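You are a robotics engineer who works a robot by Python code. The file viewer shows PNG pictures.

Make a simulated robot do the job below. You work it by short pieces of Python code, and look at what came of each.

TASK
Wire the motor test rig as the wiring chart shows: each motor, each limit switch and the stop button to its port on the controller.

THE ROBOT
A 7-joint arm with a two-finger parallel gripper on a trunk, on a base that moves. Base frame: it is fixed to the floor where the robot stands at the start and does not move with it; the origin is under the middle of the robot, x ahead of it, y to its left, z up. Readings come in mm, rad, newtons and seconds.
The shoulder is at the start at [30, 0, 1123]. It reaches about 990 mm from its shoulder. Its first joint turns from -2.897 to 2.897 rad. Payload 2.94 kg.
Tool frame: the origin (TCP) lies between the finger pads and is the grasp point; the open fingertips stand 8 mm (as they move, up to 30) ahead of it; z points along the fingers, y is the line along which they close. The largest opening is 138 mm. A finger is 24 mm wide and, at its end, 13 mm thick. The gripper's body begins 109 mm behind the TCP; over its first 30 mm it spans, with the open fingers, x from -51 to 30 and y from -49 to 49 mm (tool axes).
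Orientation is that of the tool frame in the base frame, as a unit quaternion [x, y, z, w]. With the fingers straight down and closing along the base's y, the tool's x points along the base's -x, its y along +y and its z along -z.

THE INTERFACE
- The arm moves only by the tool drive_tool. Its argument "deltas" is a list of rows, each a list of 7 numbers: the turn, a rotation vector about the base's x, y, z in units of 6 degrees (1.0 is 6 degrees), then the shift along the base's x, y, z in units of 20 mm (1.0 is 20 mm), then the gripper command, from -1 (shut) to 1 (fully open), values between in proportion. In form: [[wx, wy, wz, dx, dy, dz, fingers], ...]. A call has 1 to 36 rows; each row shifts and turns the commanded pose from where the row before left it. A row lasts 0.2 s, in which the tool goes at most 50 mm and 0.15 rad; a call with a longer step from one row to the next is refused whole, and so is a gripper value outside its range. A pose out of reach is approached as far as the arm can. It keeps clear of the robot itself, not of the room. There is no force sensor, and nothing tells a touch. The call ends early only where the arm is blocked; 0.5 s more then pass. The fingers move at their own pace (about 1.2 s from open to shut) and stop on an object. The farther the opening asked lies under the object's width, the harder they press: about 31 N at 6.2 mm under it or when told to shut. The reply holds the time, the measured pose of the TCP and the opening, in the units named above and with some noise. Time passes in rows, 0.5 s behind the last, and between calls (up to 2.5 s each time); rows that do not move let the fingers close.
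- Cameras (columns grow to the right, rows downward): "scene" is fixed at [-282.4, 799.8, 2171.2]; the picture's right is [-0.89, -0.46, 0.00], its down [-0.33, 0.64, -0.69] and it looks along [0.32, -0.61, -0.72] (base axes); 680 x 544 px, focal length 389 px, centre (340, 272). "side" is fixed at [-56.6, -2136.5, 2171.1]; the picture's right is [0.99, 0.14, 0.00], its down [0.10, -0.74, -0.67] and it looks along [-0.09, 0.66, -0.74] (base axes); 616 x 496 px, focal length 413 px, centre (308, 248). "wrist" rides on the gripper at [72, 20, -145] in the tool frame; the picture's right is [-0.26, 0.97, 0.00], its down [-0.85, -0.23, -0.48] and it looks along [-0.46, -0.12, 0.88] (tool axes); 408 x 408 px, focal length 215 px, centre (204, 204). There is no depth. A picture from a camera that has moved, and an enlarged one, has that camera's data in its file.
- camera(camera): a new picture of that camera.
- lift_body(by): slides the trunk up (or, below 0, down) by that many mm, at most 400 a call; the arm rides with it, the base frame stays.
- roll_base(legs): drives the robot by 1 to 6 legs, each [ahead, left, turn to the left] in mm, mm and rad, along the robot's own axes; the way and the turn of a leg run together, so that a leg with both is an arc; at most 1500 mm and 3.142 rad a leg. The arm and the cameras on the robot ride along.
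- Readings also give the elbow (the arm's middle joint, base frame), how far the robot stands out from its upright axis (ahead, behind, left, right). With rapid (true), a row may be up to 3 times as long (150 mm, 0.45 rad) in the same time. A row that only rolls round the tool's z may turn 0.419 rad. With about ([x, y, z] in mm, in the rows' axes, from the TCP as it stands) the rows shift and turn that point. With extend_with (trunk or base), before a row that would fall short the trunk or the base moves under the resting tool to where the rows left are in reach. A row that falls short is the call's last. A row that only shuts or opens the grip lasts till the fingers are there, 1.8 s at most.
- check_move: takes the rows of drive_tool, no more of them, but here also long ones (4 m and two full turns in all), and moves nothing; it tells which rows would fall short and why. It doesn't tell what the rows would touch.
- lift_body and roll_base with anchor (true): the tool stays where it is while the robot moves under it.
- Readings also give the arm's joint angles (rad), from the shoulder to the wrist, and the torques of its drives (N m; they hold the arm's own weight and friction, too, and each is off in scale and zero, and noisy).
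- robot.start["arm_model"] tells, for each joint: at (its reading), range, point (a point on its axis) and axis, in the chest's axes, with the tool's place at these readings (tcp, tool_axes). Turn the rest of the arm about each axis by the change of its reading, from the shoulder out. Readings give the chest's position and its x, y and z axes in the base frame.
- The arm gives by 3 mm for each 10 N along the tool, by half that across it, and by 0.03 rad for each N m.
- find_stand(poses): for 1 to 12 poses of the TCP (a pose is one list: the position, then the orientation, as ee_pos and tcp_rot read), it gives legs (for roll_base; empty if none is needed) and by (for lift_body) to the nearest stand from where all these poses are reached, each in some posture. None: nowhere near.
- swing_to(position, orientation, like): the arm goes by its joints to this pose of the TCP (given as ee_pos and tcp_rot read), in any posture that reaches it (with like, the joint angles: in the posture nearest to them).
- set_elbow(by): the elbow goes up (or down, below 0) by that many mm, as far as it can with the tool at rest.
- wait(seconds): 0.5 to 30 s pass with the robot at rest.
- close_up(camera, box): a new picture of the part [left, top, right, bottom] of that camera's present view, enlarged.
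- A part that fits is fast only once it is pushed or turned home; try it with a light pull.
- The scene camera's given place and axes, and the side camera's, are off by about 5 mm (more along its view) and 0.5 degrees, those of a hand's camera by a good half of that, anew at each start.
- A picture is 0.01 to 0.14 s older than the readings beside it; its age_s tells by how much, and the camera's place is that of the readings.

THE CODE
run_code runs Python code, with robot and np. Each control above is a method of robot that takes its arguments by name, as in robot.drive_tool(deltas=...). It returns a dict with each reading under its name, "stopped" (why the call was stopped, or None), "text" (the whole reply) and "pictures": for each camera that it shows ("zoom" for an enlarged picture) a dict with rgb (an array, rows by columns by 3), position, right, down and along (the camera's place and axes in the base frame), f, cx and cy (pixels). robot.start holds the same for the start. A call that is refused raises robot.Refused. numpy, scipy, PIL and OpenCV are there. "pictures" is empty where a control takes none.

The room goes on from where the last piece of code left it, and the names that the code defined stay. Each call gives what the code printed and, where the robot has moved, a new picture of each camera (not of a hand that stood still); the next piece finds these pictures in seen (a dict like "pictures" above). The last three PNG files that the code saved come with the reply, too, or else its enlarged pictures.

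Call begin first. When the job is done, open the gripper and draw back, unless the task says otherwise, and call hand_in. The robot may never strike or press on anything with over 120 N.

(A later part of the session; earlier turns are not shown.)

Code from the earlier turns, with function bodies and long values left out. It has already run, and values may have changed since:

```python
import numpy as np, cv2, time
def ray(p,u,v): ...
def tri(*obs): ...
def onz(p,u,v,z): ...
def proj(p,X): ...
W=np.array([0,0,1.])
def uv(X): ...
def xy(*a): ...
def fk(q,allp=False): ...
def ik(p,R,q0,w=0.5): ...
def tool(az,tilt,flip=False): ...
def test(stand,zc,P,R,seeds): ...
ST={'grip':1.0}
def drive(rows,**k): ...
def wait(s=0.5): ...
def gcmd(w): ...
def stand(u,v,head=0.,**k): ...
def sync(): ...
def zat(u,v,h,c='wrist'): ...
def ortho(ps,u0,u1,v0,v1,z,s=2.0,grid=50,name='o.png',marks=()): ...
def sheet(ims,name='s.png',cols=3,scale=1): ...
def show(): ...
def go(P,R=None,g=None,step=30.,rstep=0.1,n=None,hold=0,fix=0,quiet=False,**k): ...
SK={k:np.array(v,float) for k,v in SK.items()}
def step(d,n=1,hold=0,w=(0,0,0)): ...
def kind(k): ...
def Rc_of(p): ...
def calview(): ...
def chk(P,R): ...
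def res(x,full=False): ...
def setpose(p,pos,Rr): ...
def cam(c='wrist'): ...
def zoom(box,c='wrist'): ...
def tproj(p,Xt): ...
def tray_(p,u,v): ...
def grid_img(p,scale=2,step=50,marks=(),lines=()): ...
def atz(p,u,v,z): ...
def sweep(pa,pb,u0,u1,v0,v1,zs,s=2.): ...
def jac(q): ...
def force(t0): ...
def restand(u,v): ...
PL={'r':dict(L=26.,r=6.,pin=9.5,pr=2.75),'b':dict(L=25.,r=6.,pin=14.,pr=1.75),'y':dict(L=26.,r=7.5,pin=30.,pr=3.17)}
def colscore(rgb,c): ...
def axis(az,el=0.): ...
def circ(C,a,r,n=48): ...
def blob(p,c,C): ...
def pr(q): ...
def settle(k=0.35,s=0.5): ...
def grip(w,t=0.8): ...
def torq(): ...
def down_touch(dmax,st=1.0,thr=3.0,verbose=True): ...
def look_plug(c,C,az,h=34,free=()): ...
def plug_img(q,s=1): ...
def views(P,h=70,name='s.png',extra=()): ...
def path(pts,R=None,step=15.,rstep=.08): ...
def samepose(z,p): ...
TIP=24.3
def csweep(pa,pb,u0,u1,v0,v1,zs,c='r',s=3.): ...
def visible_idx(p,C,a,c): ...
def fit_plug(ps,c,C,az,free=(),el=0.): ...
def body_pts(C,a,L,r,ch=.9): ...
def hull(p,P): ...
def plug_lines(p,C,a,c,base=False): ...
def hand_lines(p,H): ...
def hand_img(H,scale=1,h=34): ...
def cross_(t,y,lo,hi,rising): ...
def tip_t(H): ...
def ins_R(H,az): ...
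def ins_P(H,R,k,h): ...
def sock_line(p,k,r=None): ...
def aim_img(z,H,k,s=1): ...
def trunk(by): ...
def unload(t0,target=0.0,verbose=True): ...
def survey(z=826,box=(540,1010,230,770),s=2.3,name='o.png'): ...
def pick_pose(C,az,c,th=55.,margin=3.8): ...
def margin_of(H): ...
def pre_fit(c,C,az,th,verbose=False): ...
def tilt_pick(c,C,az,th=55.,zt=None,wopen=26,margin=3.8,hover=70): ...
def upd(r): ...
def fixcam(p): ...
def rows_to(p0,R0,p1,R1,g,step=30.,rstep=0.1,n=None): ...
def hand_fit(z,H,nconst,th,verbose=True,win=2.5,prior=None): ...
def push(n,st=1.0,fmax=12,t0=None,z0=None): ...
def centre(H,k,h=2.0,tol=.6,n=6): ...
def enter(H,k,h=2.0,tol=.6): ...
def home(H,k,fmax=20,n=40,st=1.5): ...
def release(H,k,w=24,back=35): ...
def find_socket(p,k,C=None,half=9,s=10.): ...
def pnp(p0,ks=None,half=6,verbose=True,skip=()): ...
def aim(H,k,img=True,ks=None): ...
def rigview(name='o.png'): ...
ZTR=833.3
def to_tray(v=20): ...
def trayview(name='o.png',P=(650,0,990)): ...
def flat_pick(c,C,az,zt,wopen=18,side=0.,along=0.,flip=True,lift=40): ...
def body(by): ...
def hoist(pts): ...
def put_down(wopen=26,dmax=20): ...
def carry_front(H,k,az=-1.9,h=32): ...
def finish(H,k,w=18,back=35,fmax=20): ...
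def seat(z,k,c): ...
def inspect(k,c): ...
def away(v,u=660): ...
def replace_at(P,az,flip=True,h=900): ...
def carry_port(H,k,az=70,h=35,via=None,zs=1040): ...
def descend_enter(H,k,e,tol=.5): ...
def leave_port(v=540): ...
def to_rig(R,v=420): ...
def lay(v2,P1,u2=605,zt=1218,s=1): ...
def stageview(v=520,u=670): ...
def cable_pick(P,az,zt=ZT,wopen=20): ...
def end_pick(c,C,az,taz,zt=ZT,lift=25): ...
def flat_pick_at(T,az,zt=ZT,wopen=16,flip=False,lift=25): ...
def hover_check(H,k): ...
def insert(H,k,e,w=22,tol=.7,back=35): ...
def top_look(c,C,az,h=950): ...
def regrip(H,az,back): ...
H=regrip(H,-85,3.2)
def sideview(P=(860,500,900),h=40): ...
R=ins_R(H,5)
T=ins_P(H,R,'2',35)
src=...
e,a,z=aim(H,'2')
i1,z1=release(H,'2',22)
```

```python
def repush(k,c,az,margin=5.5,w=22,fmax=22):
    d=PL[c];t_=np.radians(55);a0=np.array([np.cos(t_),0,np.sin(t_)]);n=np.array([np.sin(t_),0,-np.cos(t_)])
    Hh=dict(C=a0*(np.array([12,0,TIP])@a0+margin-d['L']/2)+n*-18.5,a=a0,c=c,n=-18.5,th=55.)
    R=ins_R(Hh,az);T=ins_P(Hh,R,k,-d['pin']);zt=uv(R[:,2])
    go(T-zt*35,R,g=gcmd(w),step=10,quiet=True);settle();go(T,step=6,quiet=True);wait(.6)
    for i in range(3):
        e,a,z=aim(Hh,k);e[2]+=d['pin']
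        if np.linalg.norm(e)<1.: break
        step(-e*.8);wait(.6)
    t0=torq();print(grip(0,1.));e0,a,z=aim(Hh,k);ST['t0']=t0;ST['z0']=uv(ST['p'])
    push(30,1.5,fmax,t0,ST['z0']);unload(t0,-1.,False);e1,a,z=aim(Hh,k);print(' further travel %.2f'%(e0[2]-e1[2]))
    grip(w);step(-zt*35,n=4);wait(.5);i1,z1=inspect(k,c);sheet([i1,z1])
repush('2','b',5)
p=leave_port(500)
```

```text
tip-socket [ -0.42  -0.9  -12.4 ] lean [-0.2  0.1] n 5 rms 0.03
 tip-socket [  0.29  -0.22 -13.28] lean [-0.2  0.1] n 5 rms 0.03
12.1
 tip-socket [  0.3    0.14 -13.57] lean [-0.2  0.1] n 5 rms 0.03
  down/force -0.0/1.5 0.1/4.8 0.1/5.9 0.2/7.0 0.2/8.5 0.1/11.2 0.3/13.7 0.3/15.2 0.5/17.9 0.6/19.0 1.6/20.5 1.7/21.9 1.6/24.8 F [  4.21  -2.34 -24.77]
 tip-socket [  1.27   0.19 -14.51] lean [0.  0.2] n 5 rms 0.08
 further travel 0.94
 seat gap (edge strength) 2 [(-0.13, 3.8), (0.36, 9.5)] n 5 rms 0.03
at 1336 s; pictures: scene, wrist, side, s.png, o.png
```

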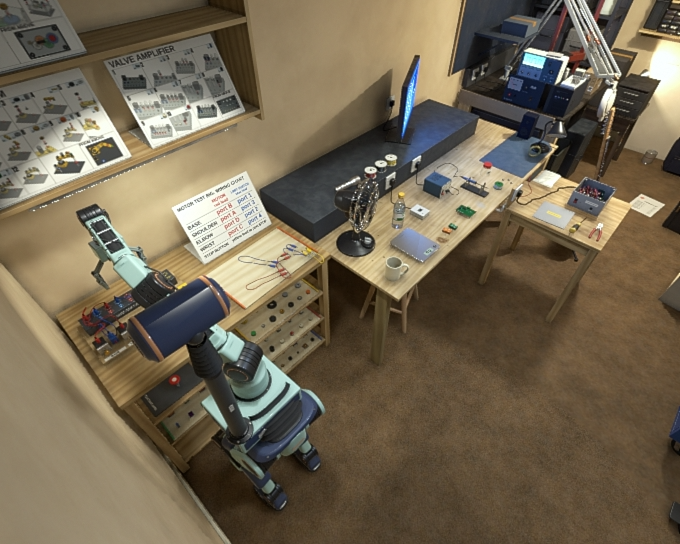

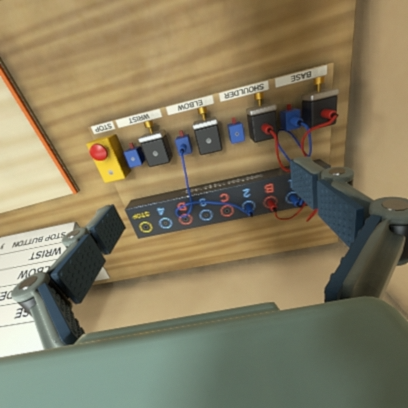

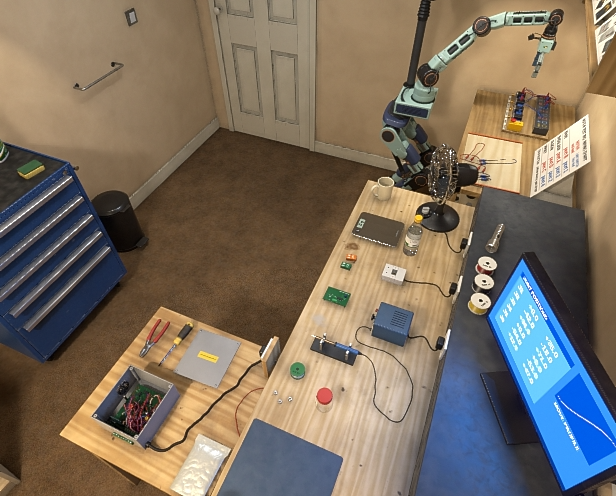

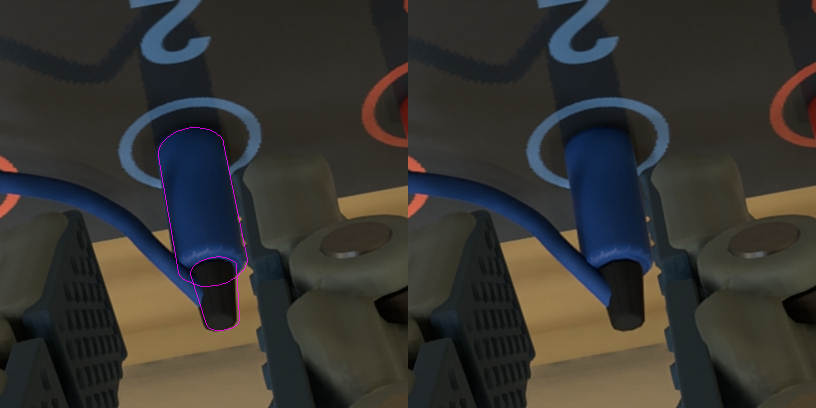

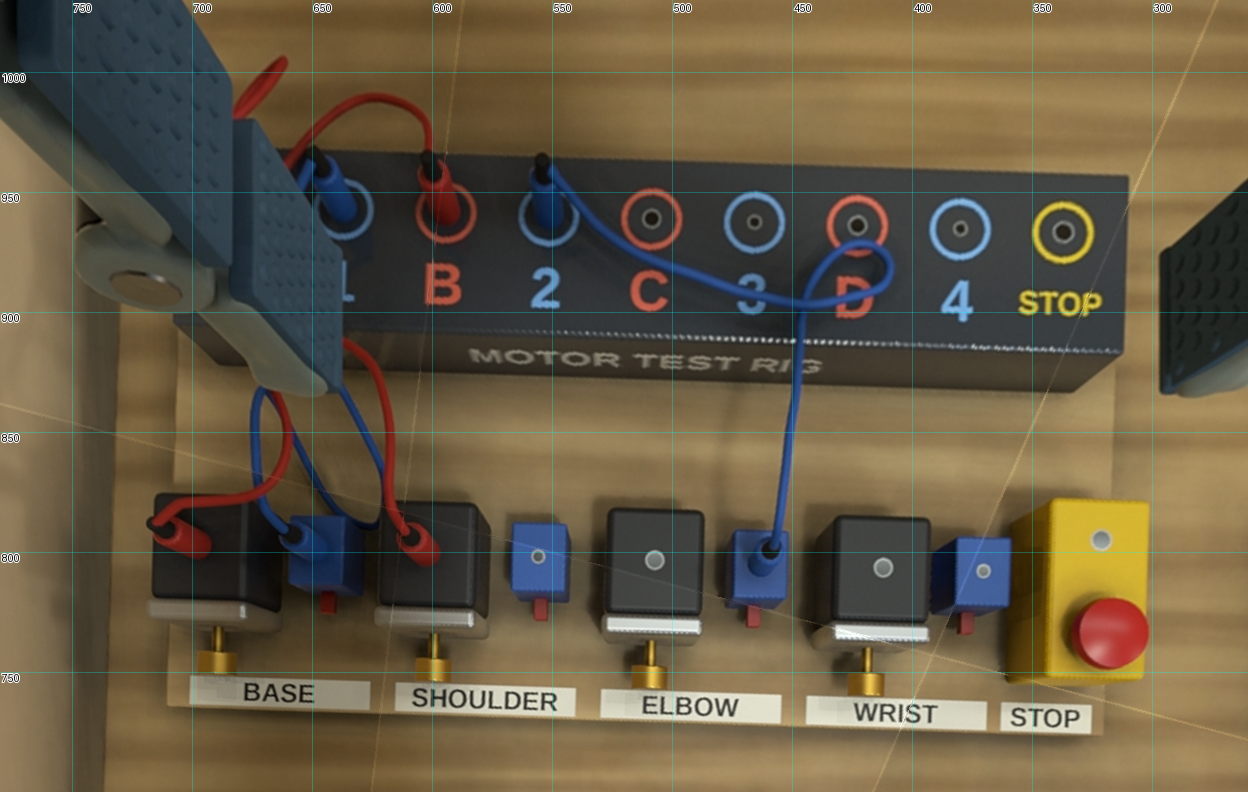

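```python
pa=pnp(cam(),verbose=False);za=samepose(zat(*proj(pa,xy(905,450,890)),51),pa)
go((880,470,1020),tool(60,0),g=gcmd(100),quiet=True);settle();pb=pnp(cam(),verbose=False);zb=samepose(zat(*proj(pb,xy(905,450,890)),68),pb)
zs=np.arange(884,940,1.)
for box in [(895,935,400,425),(895,935,425,440),(895,925,455,475),(900,935,480,500),(850,885,435,465)]:
    c=np.nan_to_num(csweep(za,zb,*box,zs,'b'));print(box,zs[np.argmax(c)],c.max().round(2))
sheet([ortho(v,850,960,390,540,892,4,10,None) for v in (za,zb)])
```

```text
numpy/lib/_function_base_impl.py:3065: RuntimeWarning: invalid value encountered in divide
  c /= stddev[:, None]
numpy/lib/_function_base_impl.py:3066: RuntimeWarning: invalid value encountered in divide
  c /= stddev[None, :]
(895, 935, 400, 425) 894.0 0.96
(895, 935, 425, 440) 900.0 0.95
(895, 925, 455, 475) 906.0 0.99
(900, 935, 480, 500) 904.0 0.99
(850, 885, 435, 465) 911.0 0.72
at 1339 s; pictures: scene, wrist, side, s.png
```

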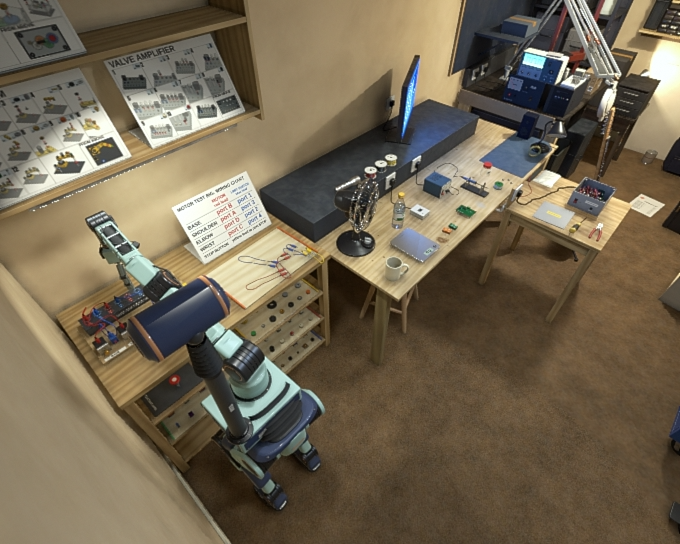

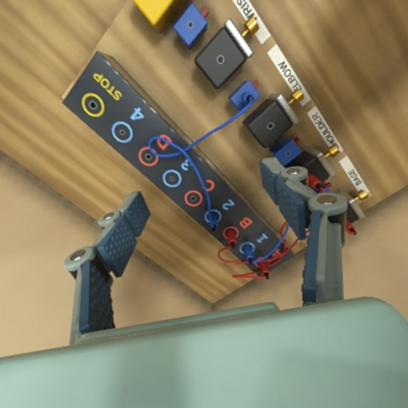

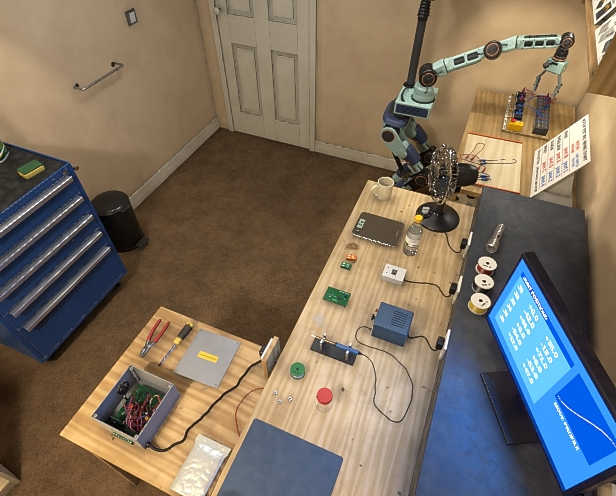

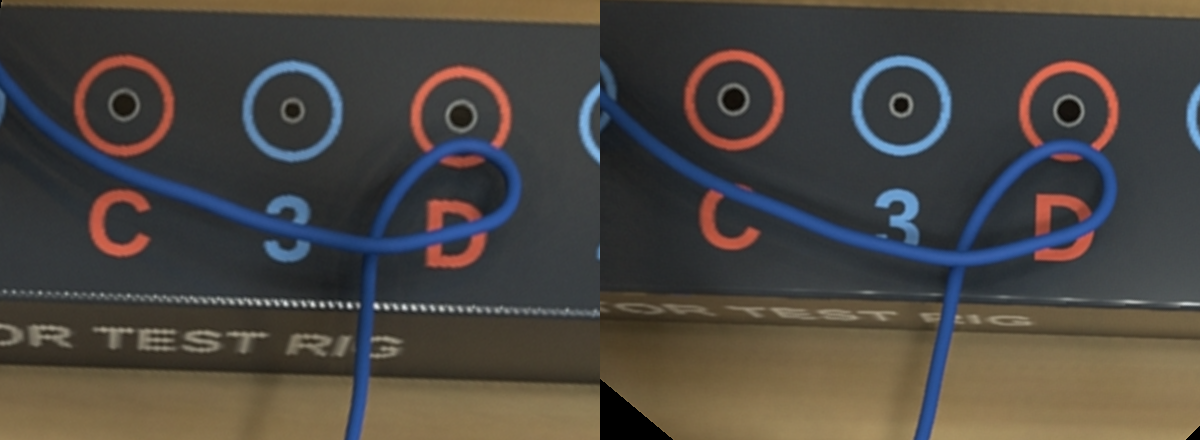

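```python
go((900,427,990),tool(100,0),g=gcmd(15),quiet=True);settle(.6,1.)
go((900,427,935),step=10,quiet=True);settle();t0=torq();i0=zat(200,190,51)
go((900,427,916.5),step=5,quiet=True);wait(.5);print(force(t0));i1=zat(200,190,51)
w=grip(0,1.);print(w);i2=zat(200,190,51)
if 1.5<w<8:
    path([(895,427,926),(862,428,926),(854,428,884)],step=6);wait(.6);print(force(t0));v1=sideview((860,450,880),30)
    grip(14);step((0,0,90),n=8);wait(1.);v2=sideview((860,450,880),30);sheet([v1,v2],'s0.png')
sheet([i0,i1,i2]);show()
```

```text
[-0.03 -0.09 -0.04]
1.7
[-3.77 -7.61 -6.87]
t 1356.9 uv [852.01 429.36 976.4 ] tilt 0.1 az 146.8 w 13.6 q [-0.3   0.82 -0.59  0.94  0.42  1.49 -1.93] elb [ 506.75  479.55 1246.5 ] chest [ 198.7   418.04 1021.8 ]
at 1357 s; pictures: scene, wrist, side, s0.png, s.png
```

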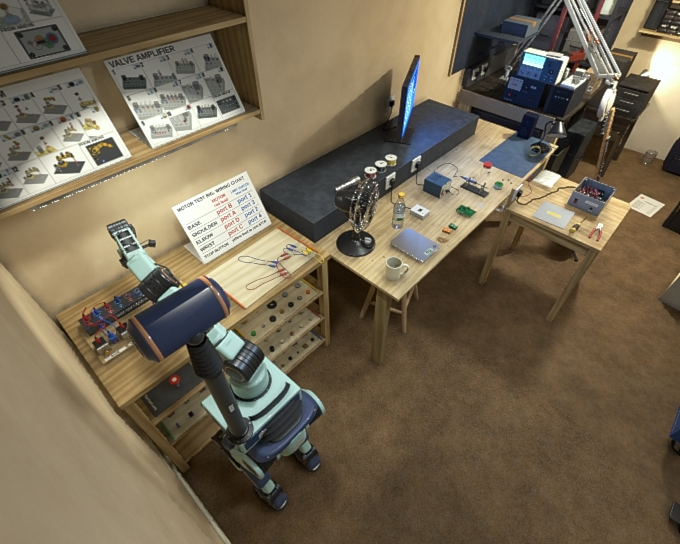

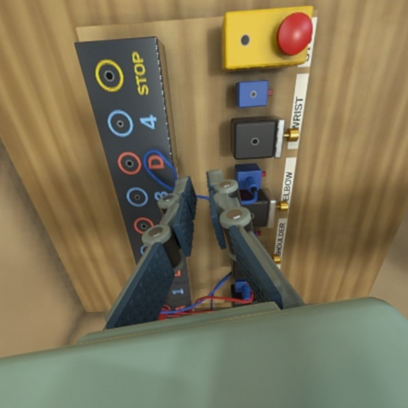

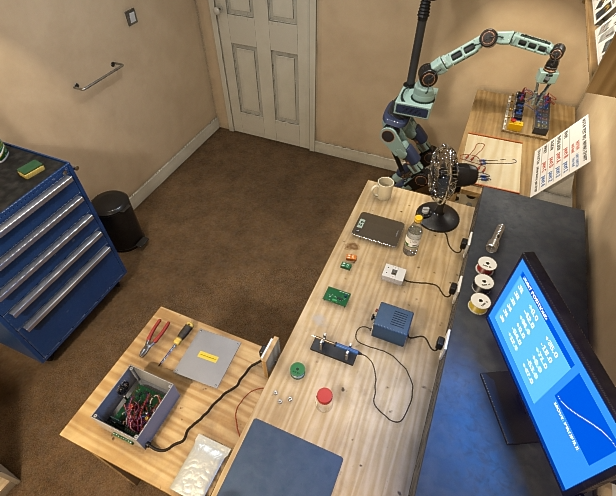

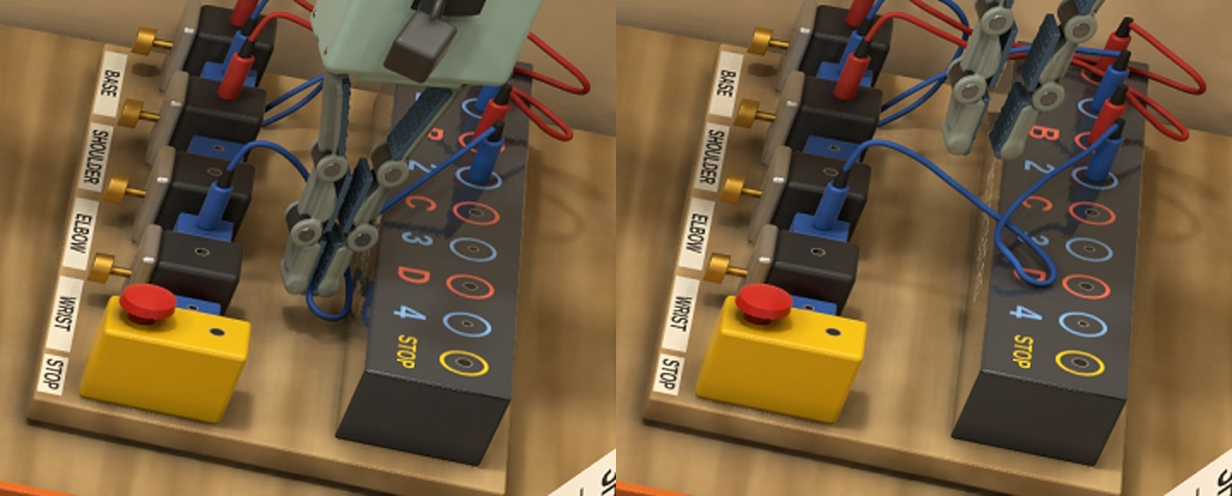

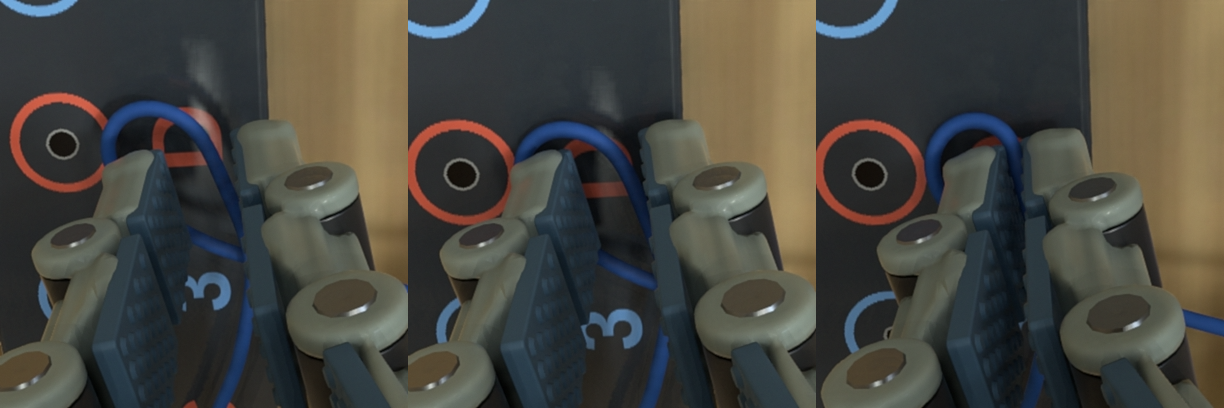

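```python
go((870,500,1000),tool(5,30),g=gcmd(70),quiet=True);settle()
i1,z1=inspect('2','b');sheet([i1,z1],'s0.png')
go((790,480,1110),tool(0,0),g=1.,quiet=True);settle();p=rigview()
```

```text
seat gap (edge strength) 2 [(-0.06, 4.8), (0.04, 7.2)] n 9 rms 0.02
at 1363 s; pictures: scene, wrist, side, s0.png, o.png
```

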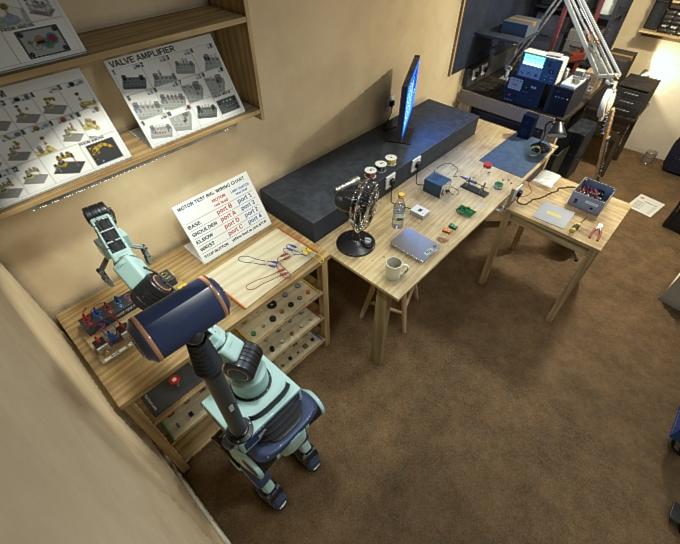

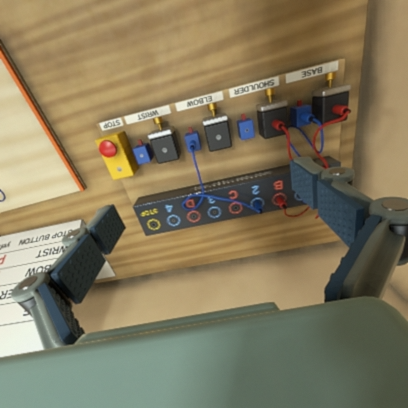

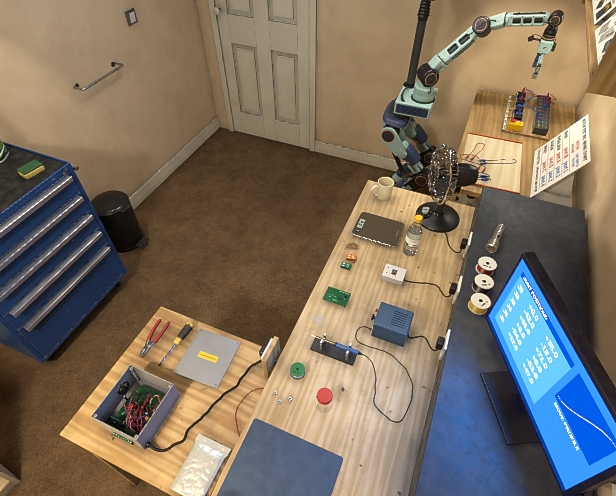

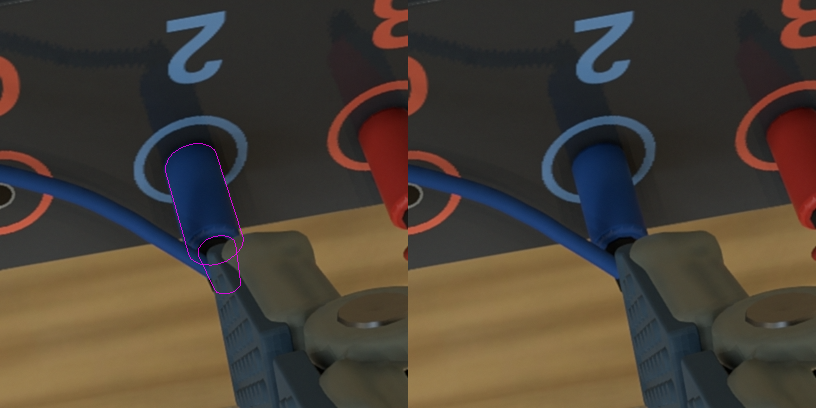

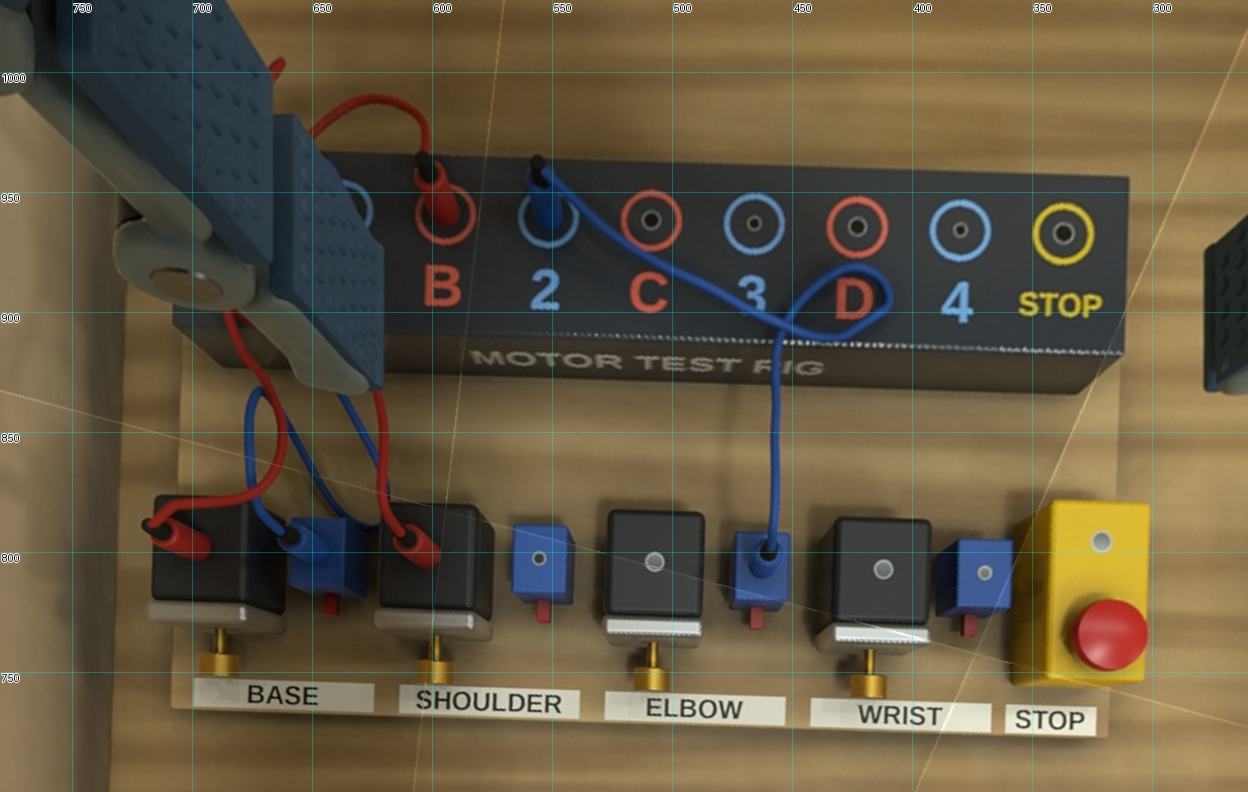

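```python
import inspect as _insp, os
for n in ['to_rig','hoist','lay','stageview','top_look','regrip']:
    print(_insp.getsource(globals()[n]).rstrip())
to_tray(20); p=trayview(P=(690,-60,990)); show()
```

```text
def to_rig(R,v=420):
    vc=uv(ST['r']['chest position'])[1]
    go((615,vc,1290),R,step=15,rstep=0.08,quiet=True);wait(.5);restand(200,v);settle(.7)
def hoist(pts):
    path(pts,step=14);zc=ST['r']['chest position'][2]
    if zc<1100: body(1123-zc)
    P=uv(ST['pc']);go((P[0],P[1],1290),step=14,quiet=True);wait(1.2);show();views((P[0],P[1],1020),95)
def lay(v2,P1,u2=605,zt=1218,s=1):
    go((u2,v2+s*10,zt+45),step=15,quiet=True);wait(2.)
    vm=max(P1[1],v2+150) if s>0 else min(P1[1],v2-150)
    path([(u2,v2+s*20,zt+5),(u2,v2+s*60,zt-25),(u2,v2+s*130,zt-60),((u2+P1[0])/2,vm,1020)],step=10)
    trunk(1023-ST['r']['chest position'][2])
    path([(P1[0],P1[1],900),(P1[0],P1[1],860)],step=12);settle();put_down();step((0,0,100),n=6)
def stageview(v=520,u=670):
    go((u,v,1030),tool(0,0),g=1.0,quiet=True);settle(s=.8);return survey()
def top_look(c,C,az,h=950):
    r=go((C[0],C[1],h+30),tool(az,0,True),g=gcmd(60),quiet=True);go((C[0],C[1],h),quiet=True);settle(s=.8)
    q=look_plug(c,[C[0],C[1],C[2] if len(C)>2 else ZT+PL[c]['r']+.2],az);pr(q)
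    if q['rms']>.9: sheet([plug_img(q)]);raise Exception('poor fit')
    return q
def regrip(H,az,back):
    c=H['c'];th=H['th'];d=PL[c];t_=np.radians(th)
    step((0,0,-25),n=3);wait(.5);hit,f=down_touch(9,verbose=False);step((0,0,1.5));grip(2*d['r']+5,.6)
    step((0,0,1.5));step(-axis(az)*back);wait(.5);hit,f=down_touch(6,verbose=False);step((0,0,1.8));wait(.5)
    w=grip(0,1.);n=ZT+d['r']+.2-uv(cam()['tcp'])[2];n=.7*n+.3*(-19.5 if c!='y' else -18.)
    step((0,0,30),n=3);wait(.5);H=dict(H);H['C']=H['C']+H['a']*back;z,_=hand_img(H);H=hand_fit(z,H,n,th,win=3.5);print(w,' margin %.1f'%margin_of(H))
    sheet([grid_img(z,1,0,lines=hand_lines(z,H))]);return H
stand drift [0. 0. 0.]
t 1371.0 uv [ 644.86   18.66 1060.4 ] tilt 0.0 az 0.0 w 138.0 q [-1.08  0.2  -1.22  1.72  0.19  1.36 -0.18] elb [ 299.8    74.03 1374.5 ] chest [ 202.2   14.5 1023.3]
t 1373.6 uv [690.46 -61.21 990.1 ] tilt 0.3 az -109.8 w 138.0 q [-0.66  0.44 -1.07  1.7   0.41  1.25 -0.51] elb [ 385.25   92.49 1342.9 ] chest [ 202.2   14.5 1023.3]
at 1374 s; pictures: scene, wrist, side, o.png
```

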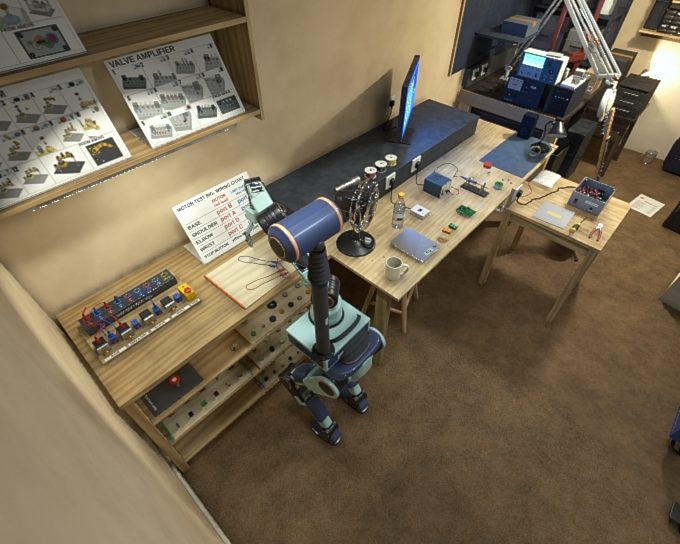

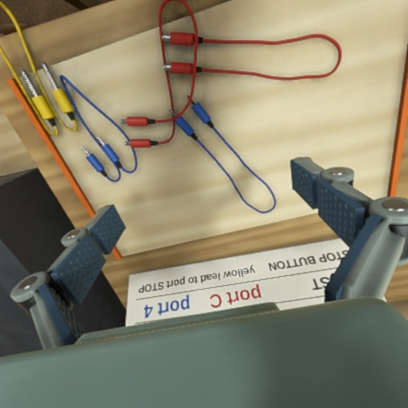

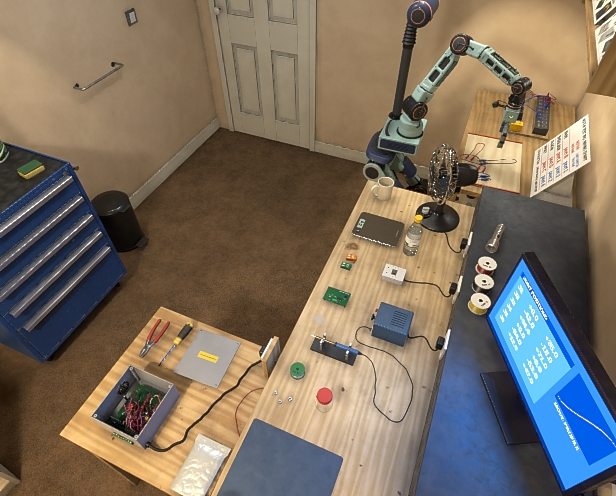

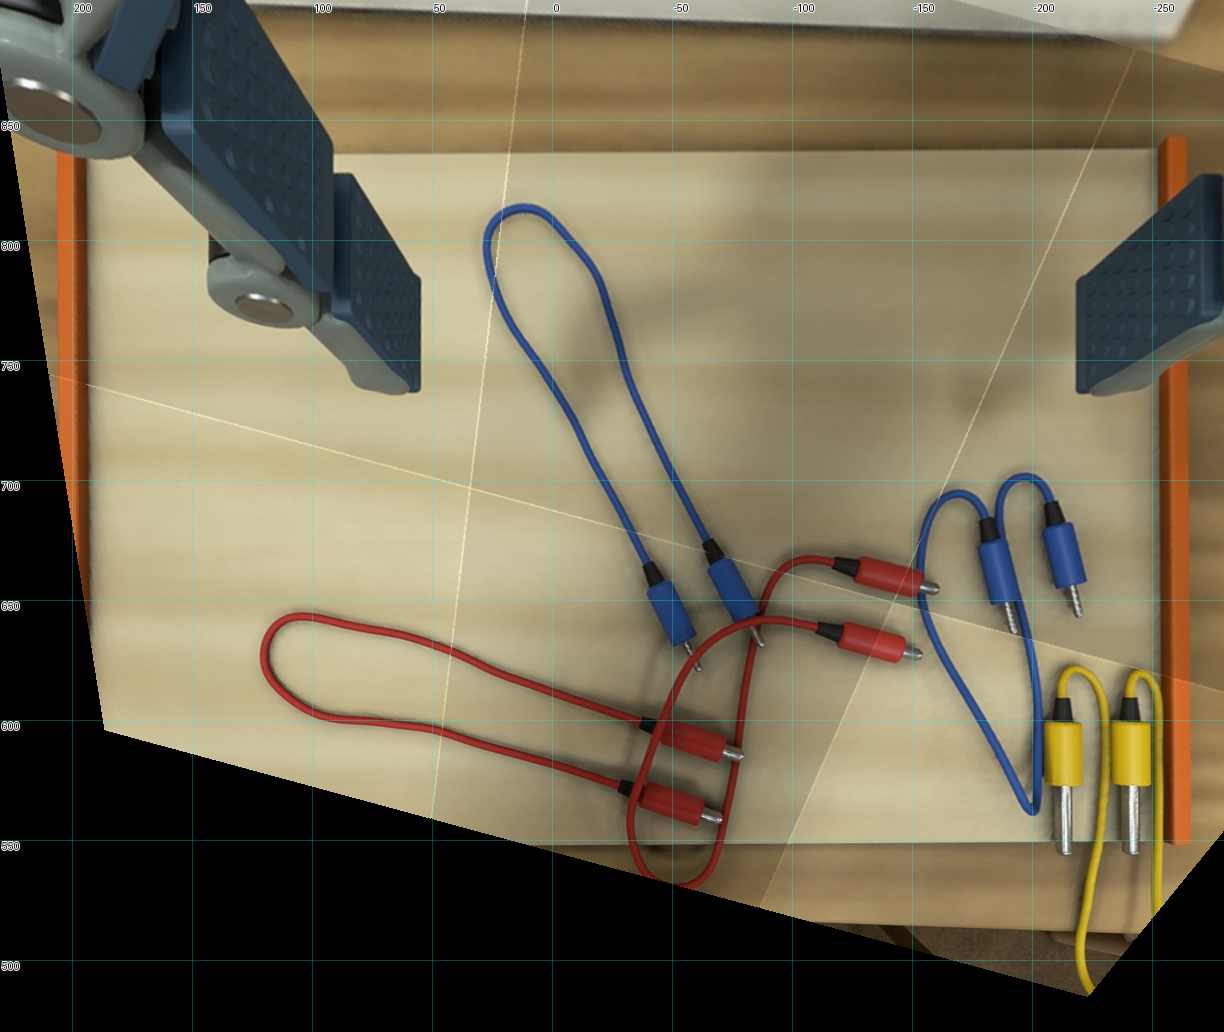

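```python
go((640,-110,990),tool(-50,0),quiet=True)
ok=flat_pick('r',(631,-133),-102,ZTR,wopen=18,side=-1.5,flip=False);print(ok);show()
```

```text
{'u': 632.81, 'v': -133.44, 'z': 839.3, 'az': -105.31, 'el': 0.0, 'L': 26.0, 'r': 5.8, 'rms': 0.14}
 touch True z 857.5 (plan 857.6) [ 0.29 -0.85 -3.73]
 width 11.3 11.3
True
t 1392.6 uv [ 629.37 -133.57  898.4 ] tilt 0.0 az 0.0 w 11.3 q [-0.68  0.75 -1.41  1.97  0.82  1.17  0.77] elb [ 448.06  142.74 1283.1 ] chest [ 202.2   14.5 1023.8]
at 1393 s; pictures: scene, wrist, side, s.png
```

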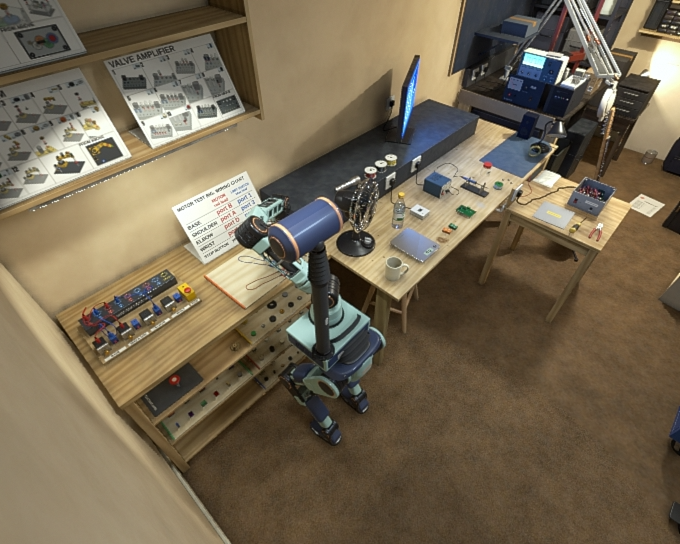

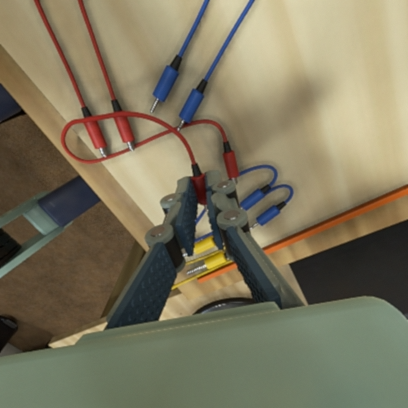

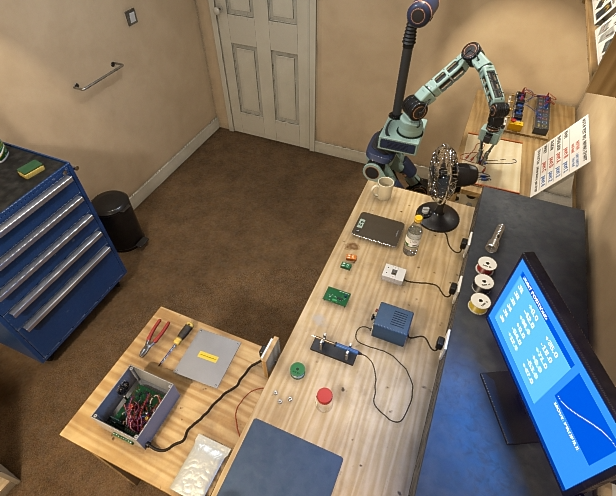

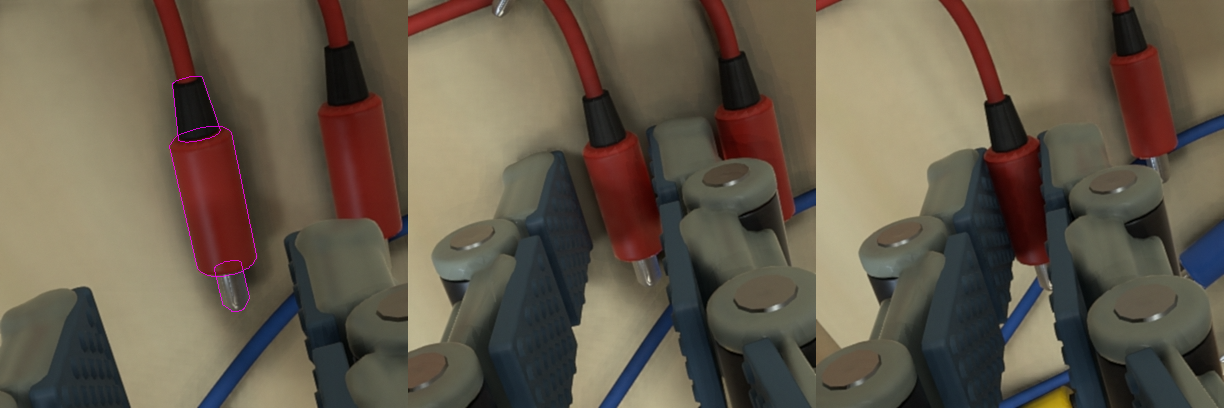

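```python
path([(625,-140,960),(620,-150,1040)],step=12);wait(.8)
p=cam();a=zat(*proj(p,xy(610,-90,850)),80);views((620,-100,900),45,extra=[a])
```

```text
at 1396 s; pictures: scene, wrist, side, s.png
```

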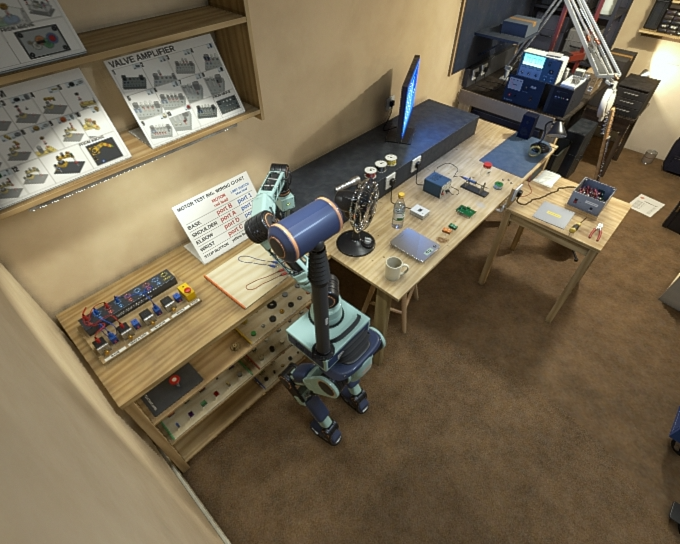

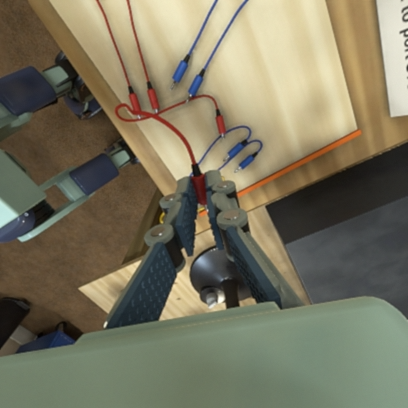

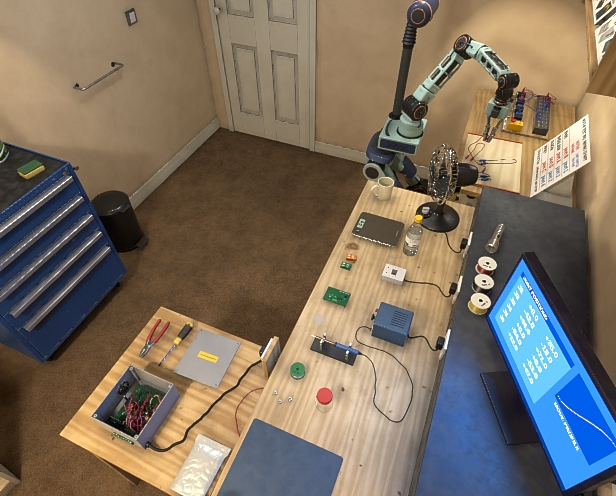

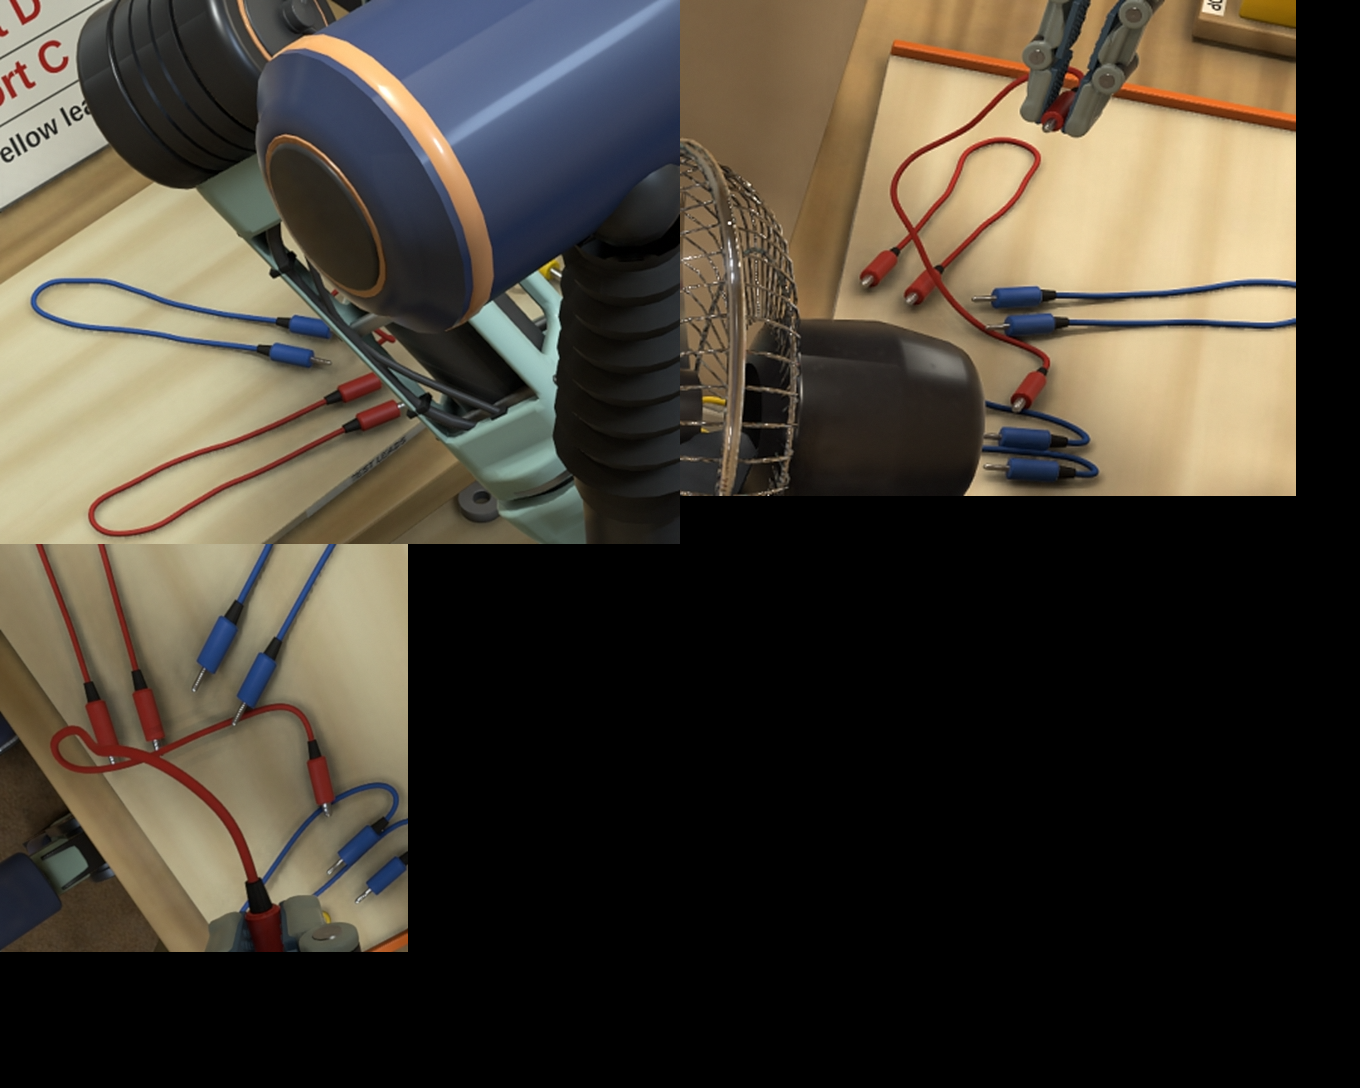

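```python
hoist([(630,-165,1110),(640,-160,1170)])
```

```text
t 1404.5 uv [ 641.   -158.44 1288.7 ] tilt 0.0 az 0.0 w 11.3 q [-0.52  0.55 -1.57  1.21  0.58  1.87  0.98] elb [ 412.8    75.86 1428.7 ] chest [ 202.26   13.39 1122.6 ]
at 1404 s; pictures: scene, wrist, side, s.png
```

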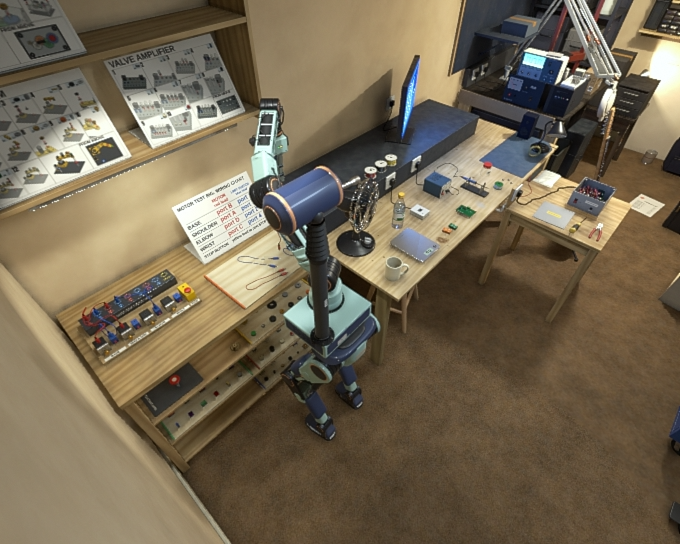

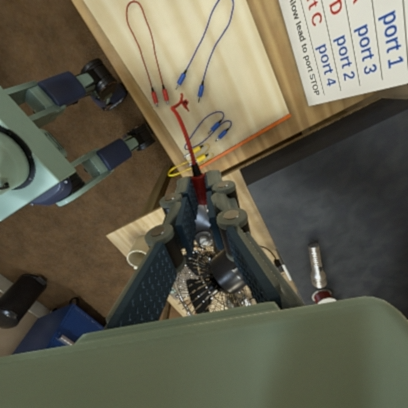

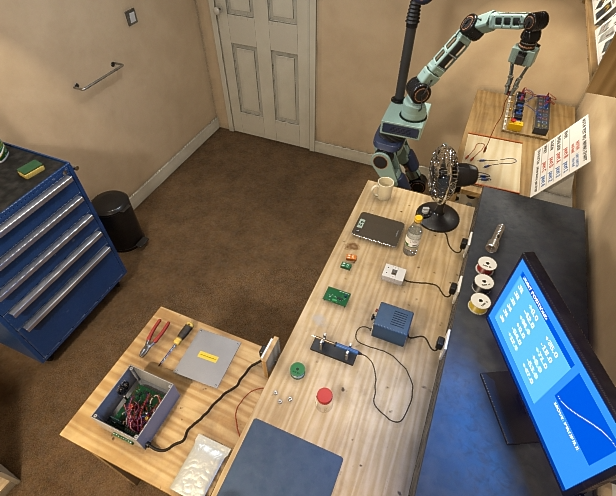

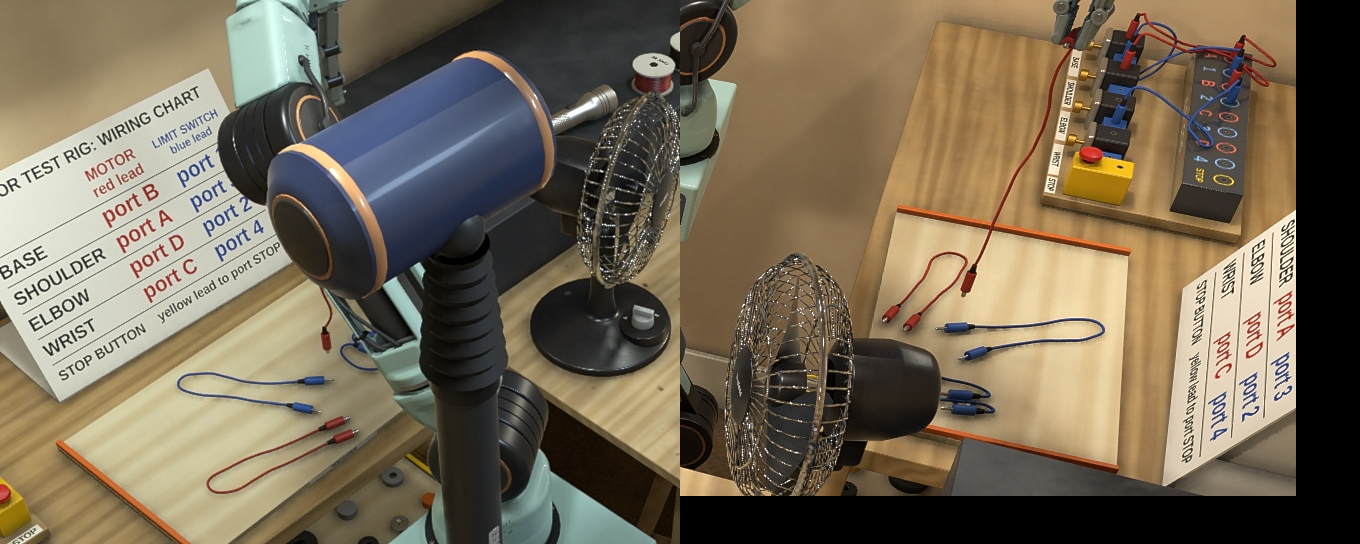

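```python
go((625,-60,1290),tool(-10,0),step=15,rstep=.08,quiet=True)
to_rig(tool(90,0));lay(430,(635,680),u2=635);p=stageview()
```

```text
stand drift [0. 0. 0.]
t 1421.6 uv [ 613.51  423.83 1289.9 ] tilt 0.1 az -128.1 w 11.4 q [-0.97  0.03 -1.    1.42  0.02  1.7  -1.6 ] elb [ 268.39  431.48 1479.6 ] chest [ 200.97  424.44 1123.  ]
 down True [635.4  679.61 848.8 ]
at 1459 s; pictures: scene, wrist, side, o.png
```

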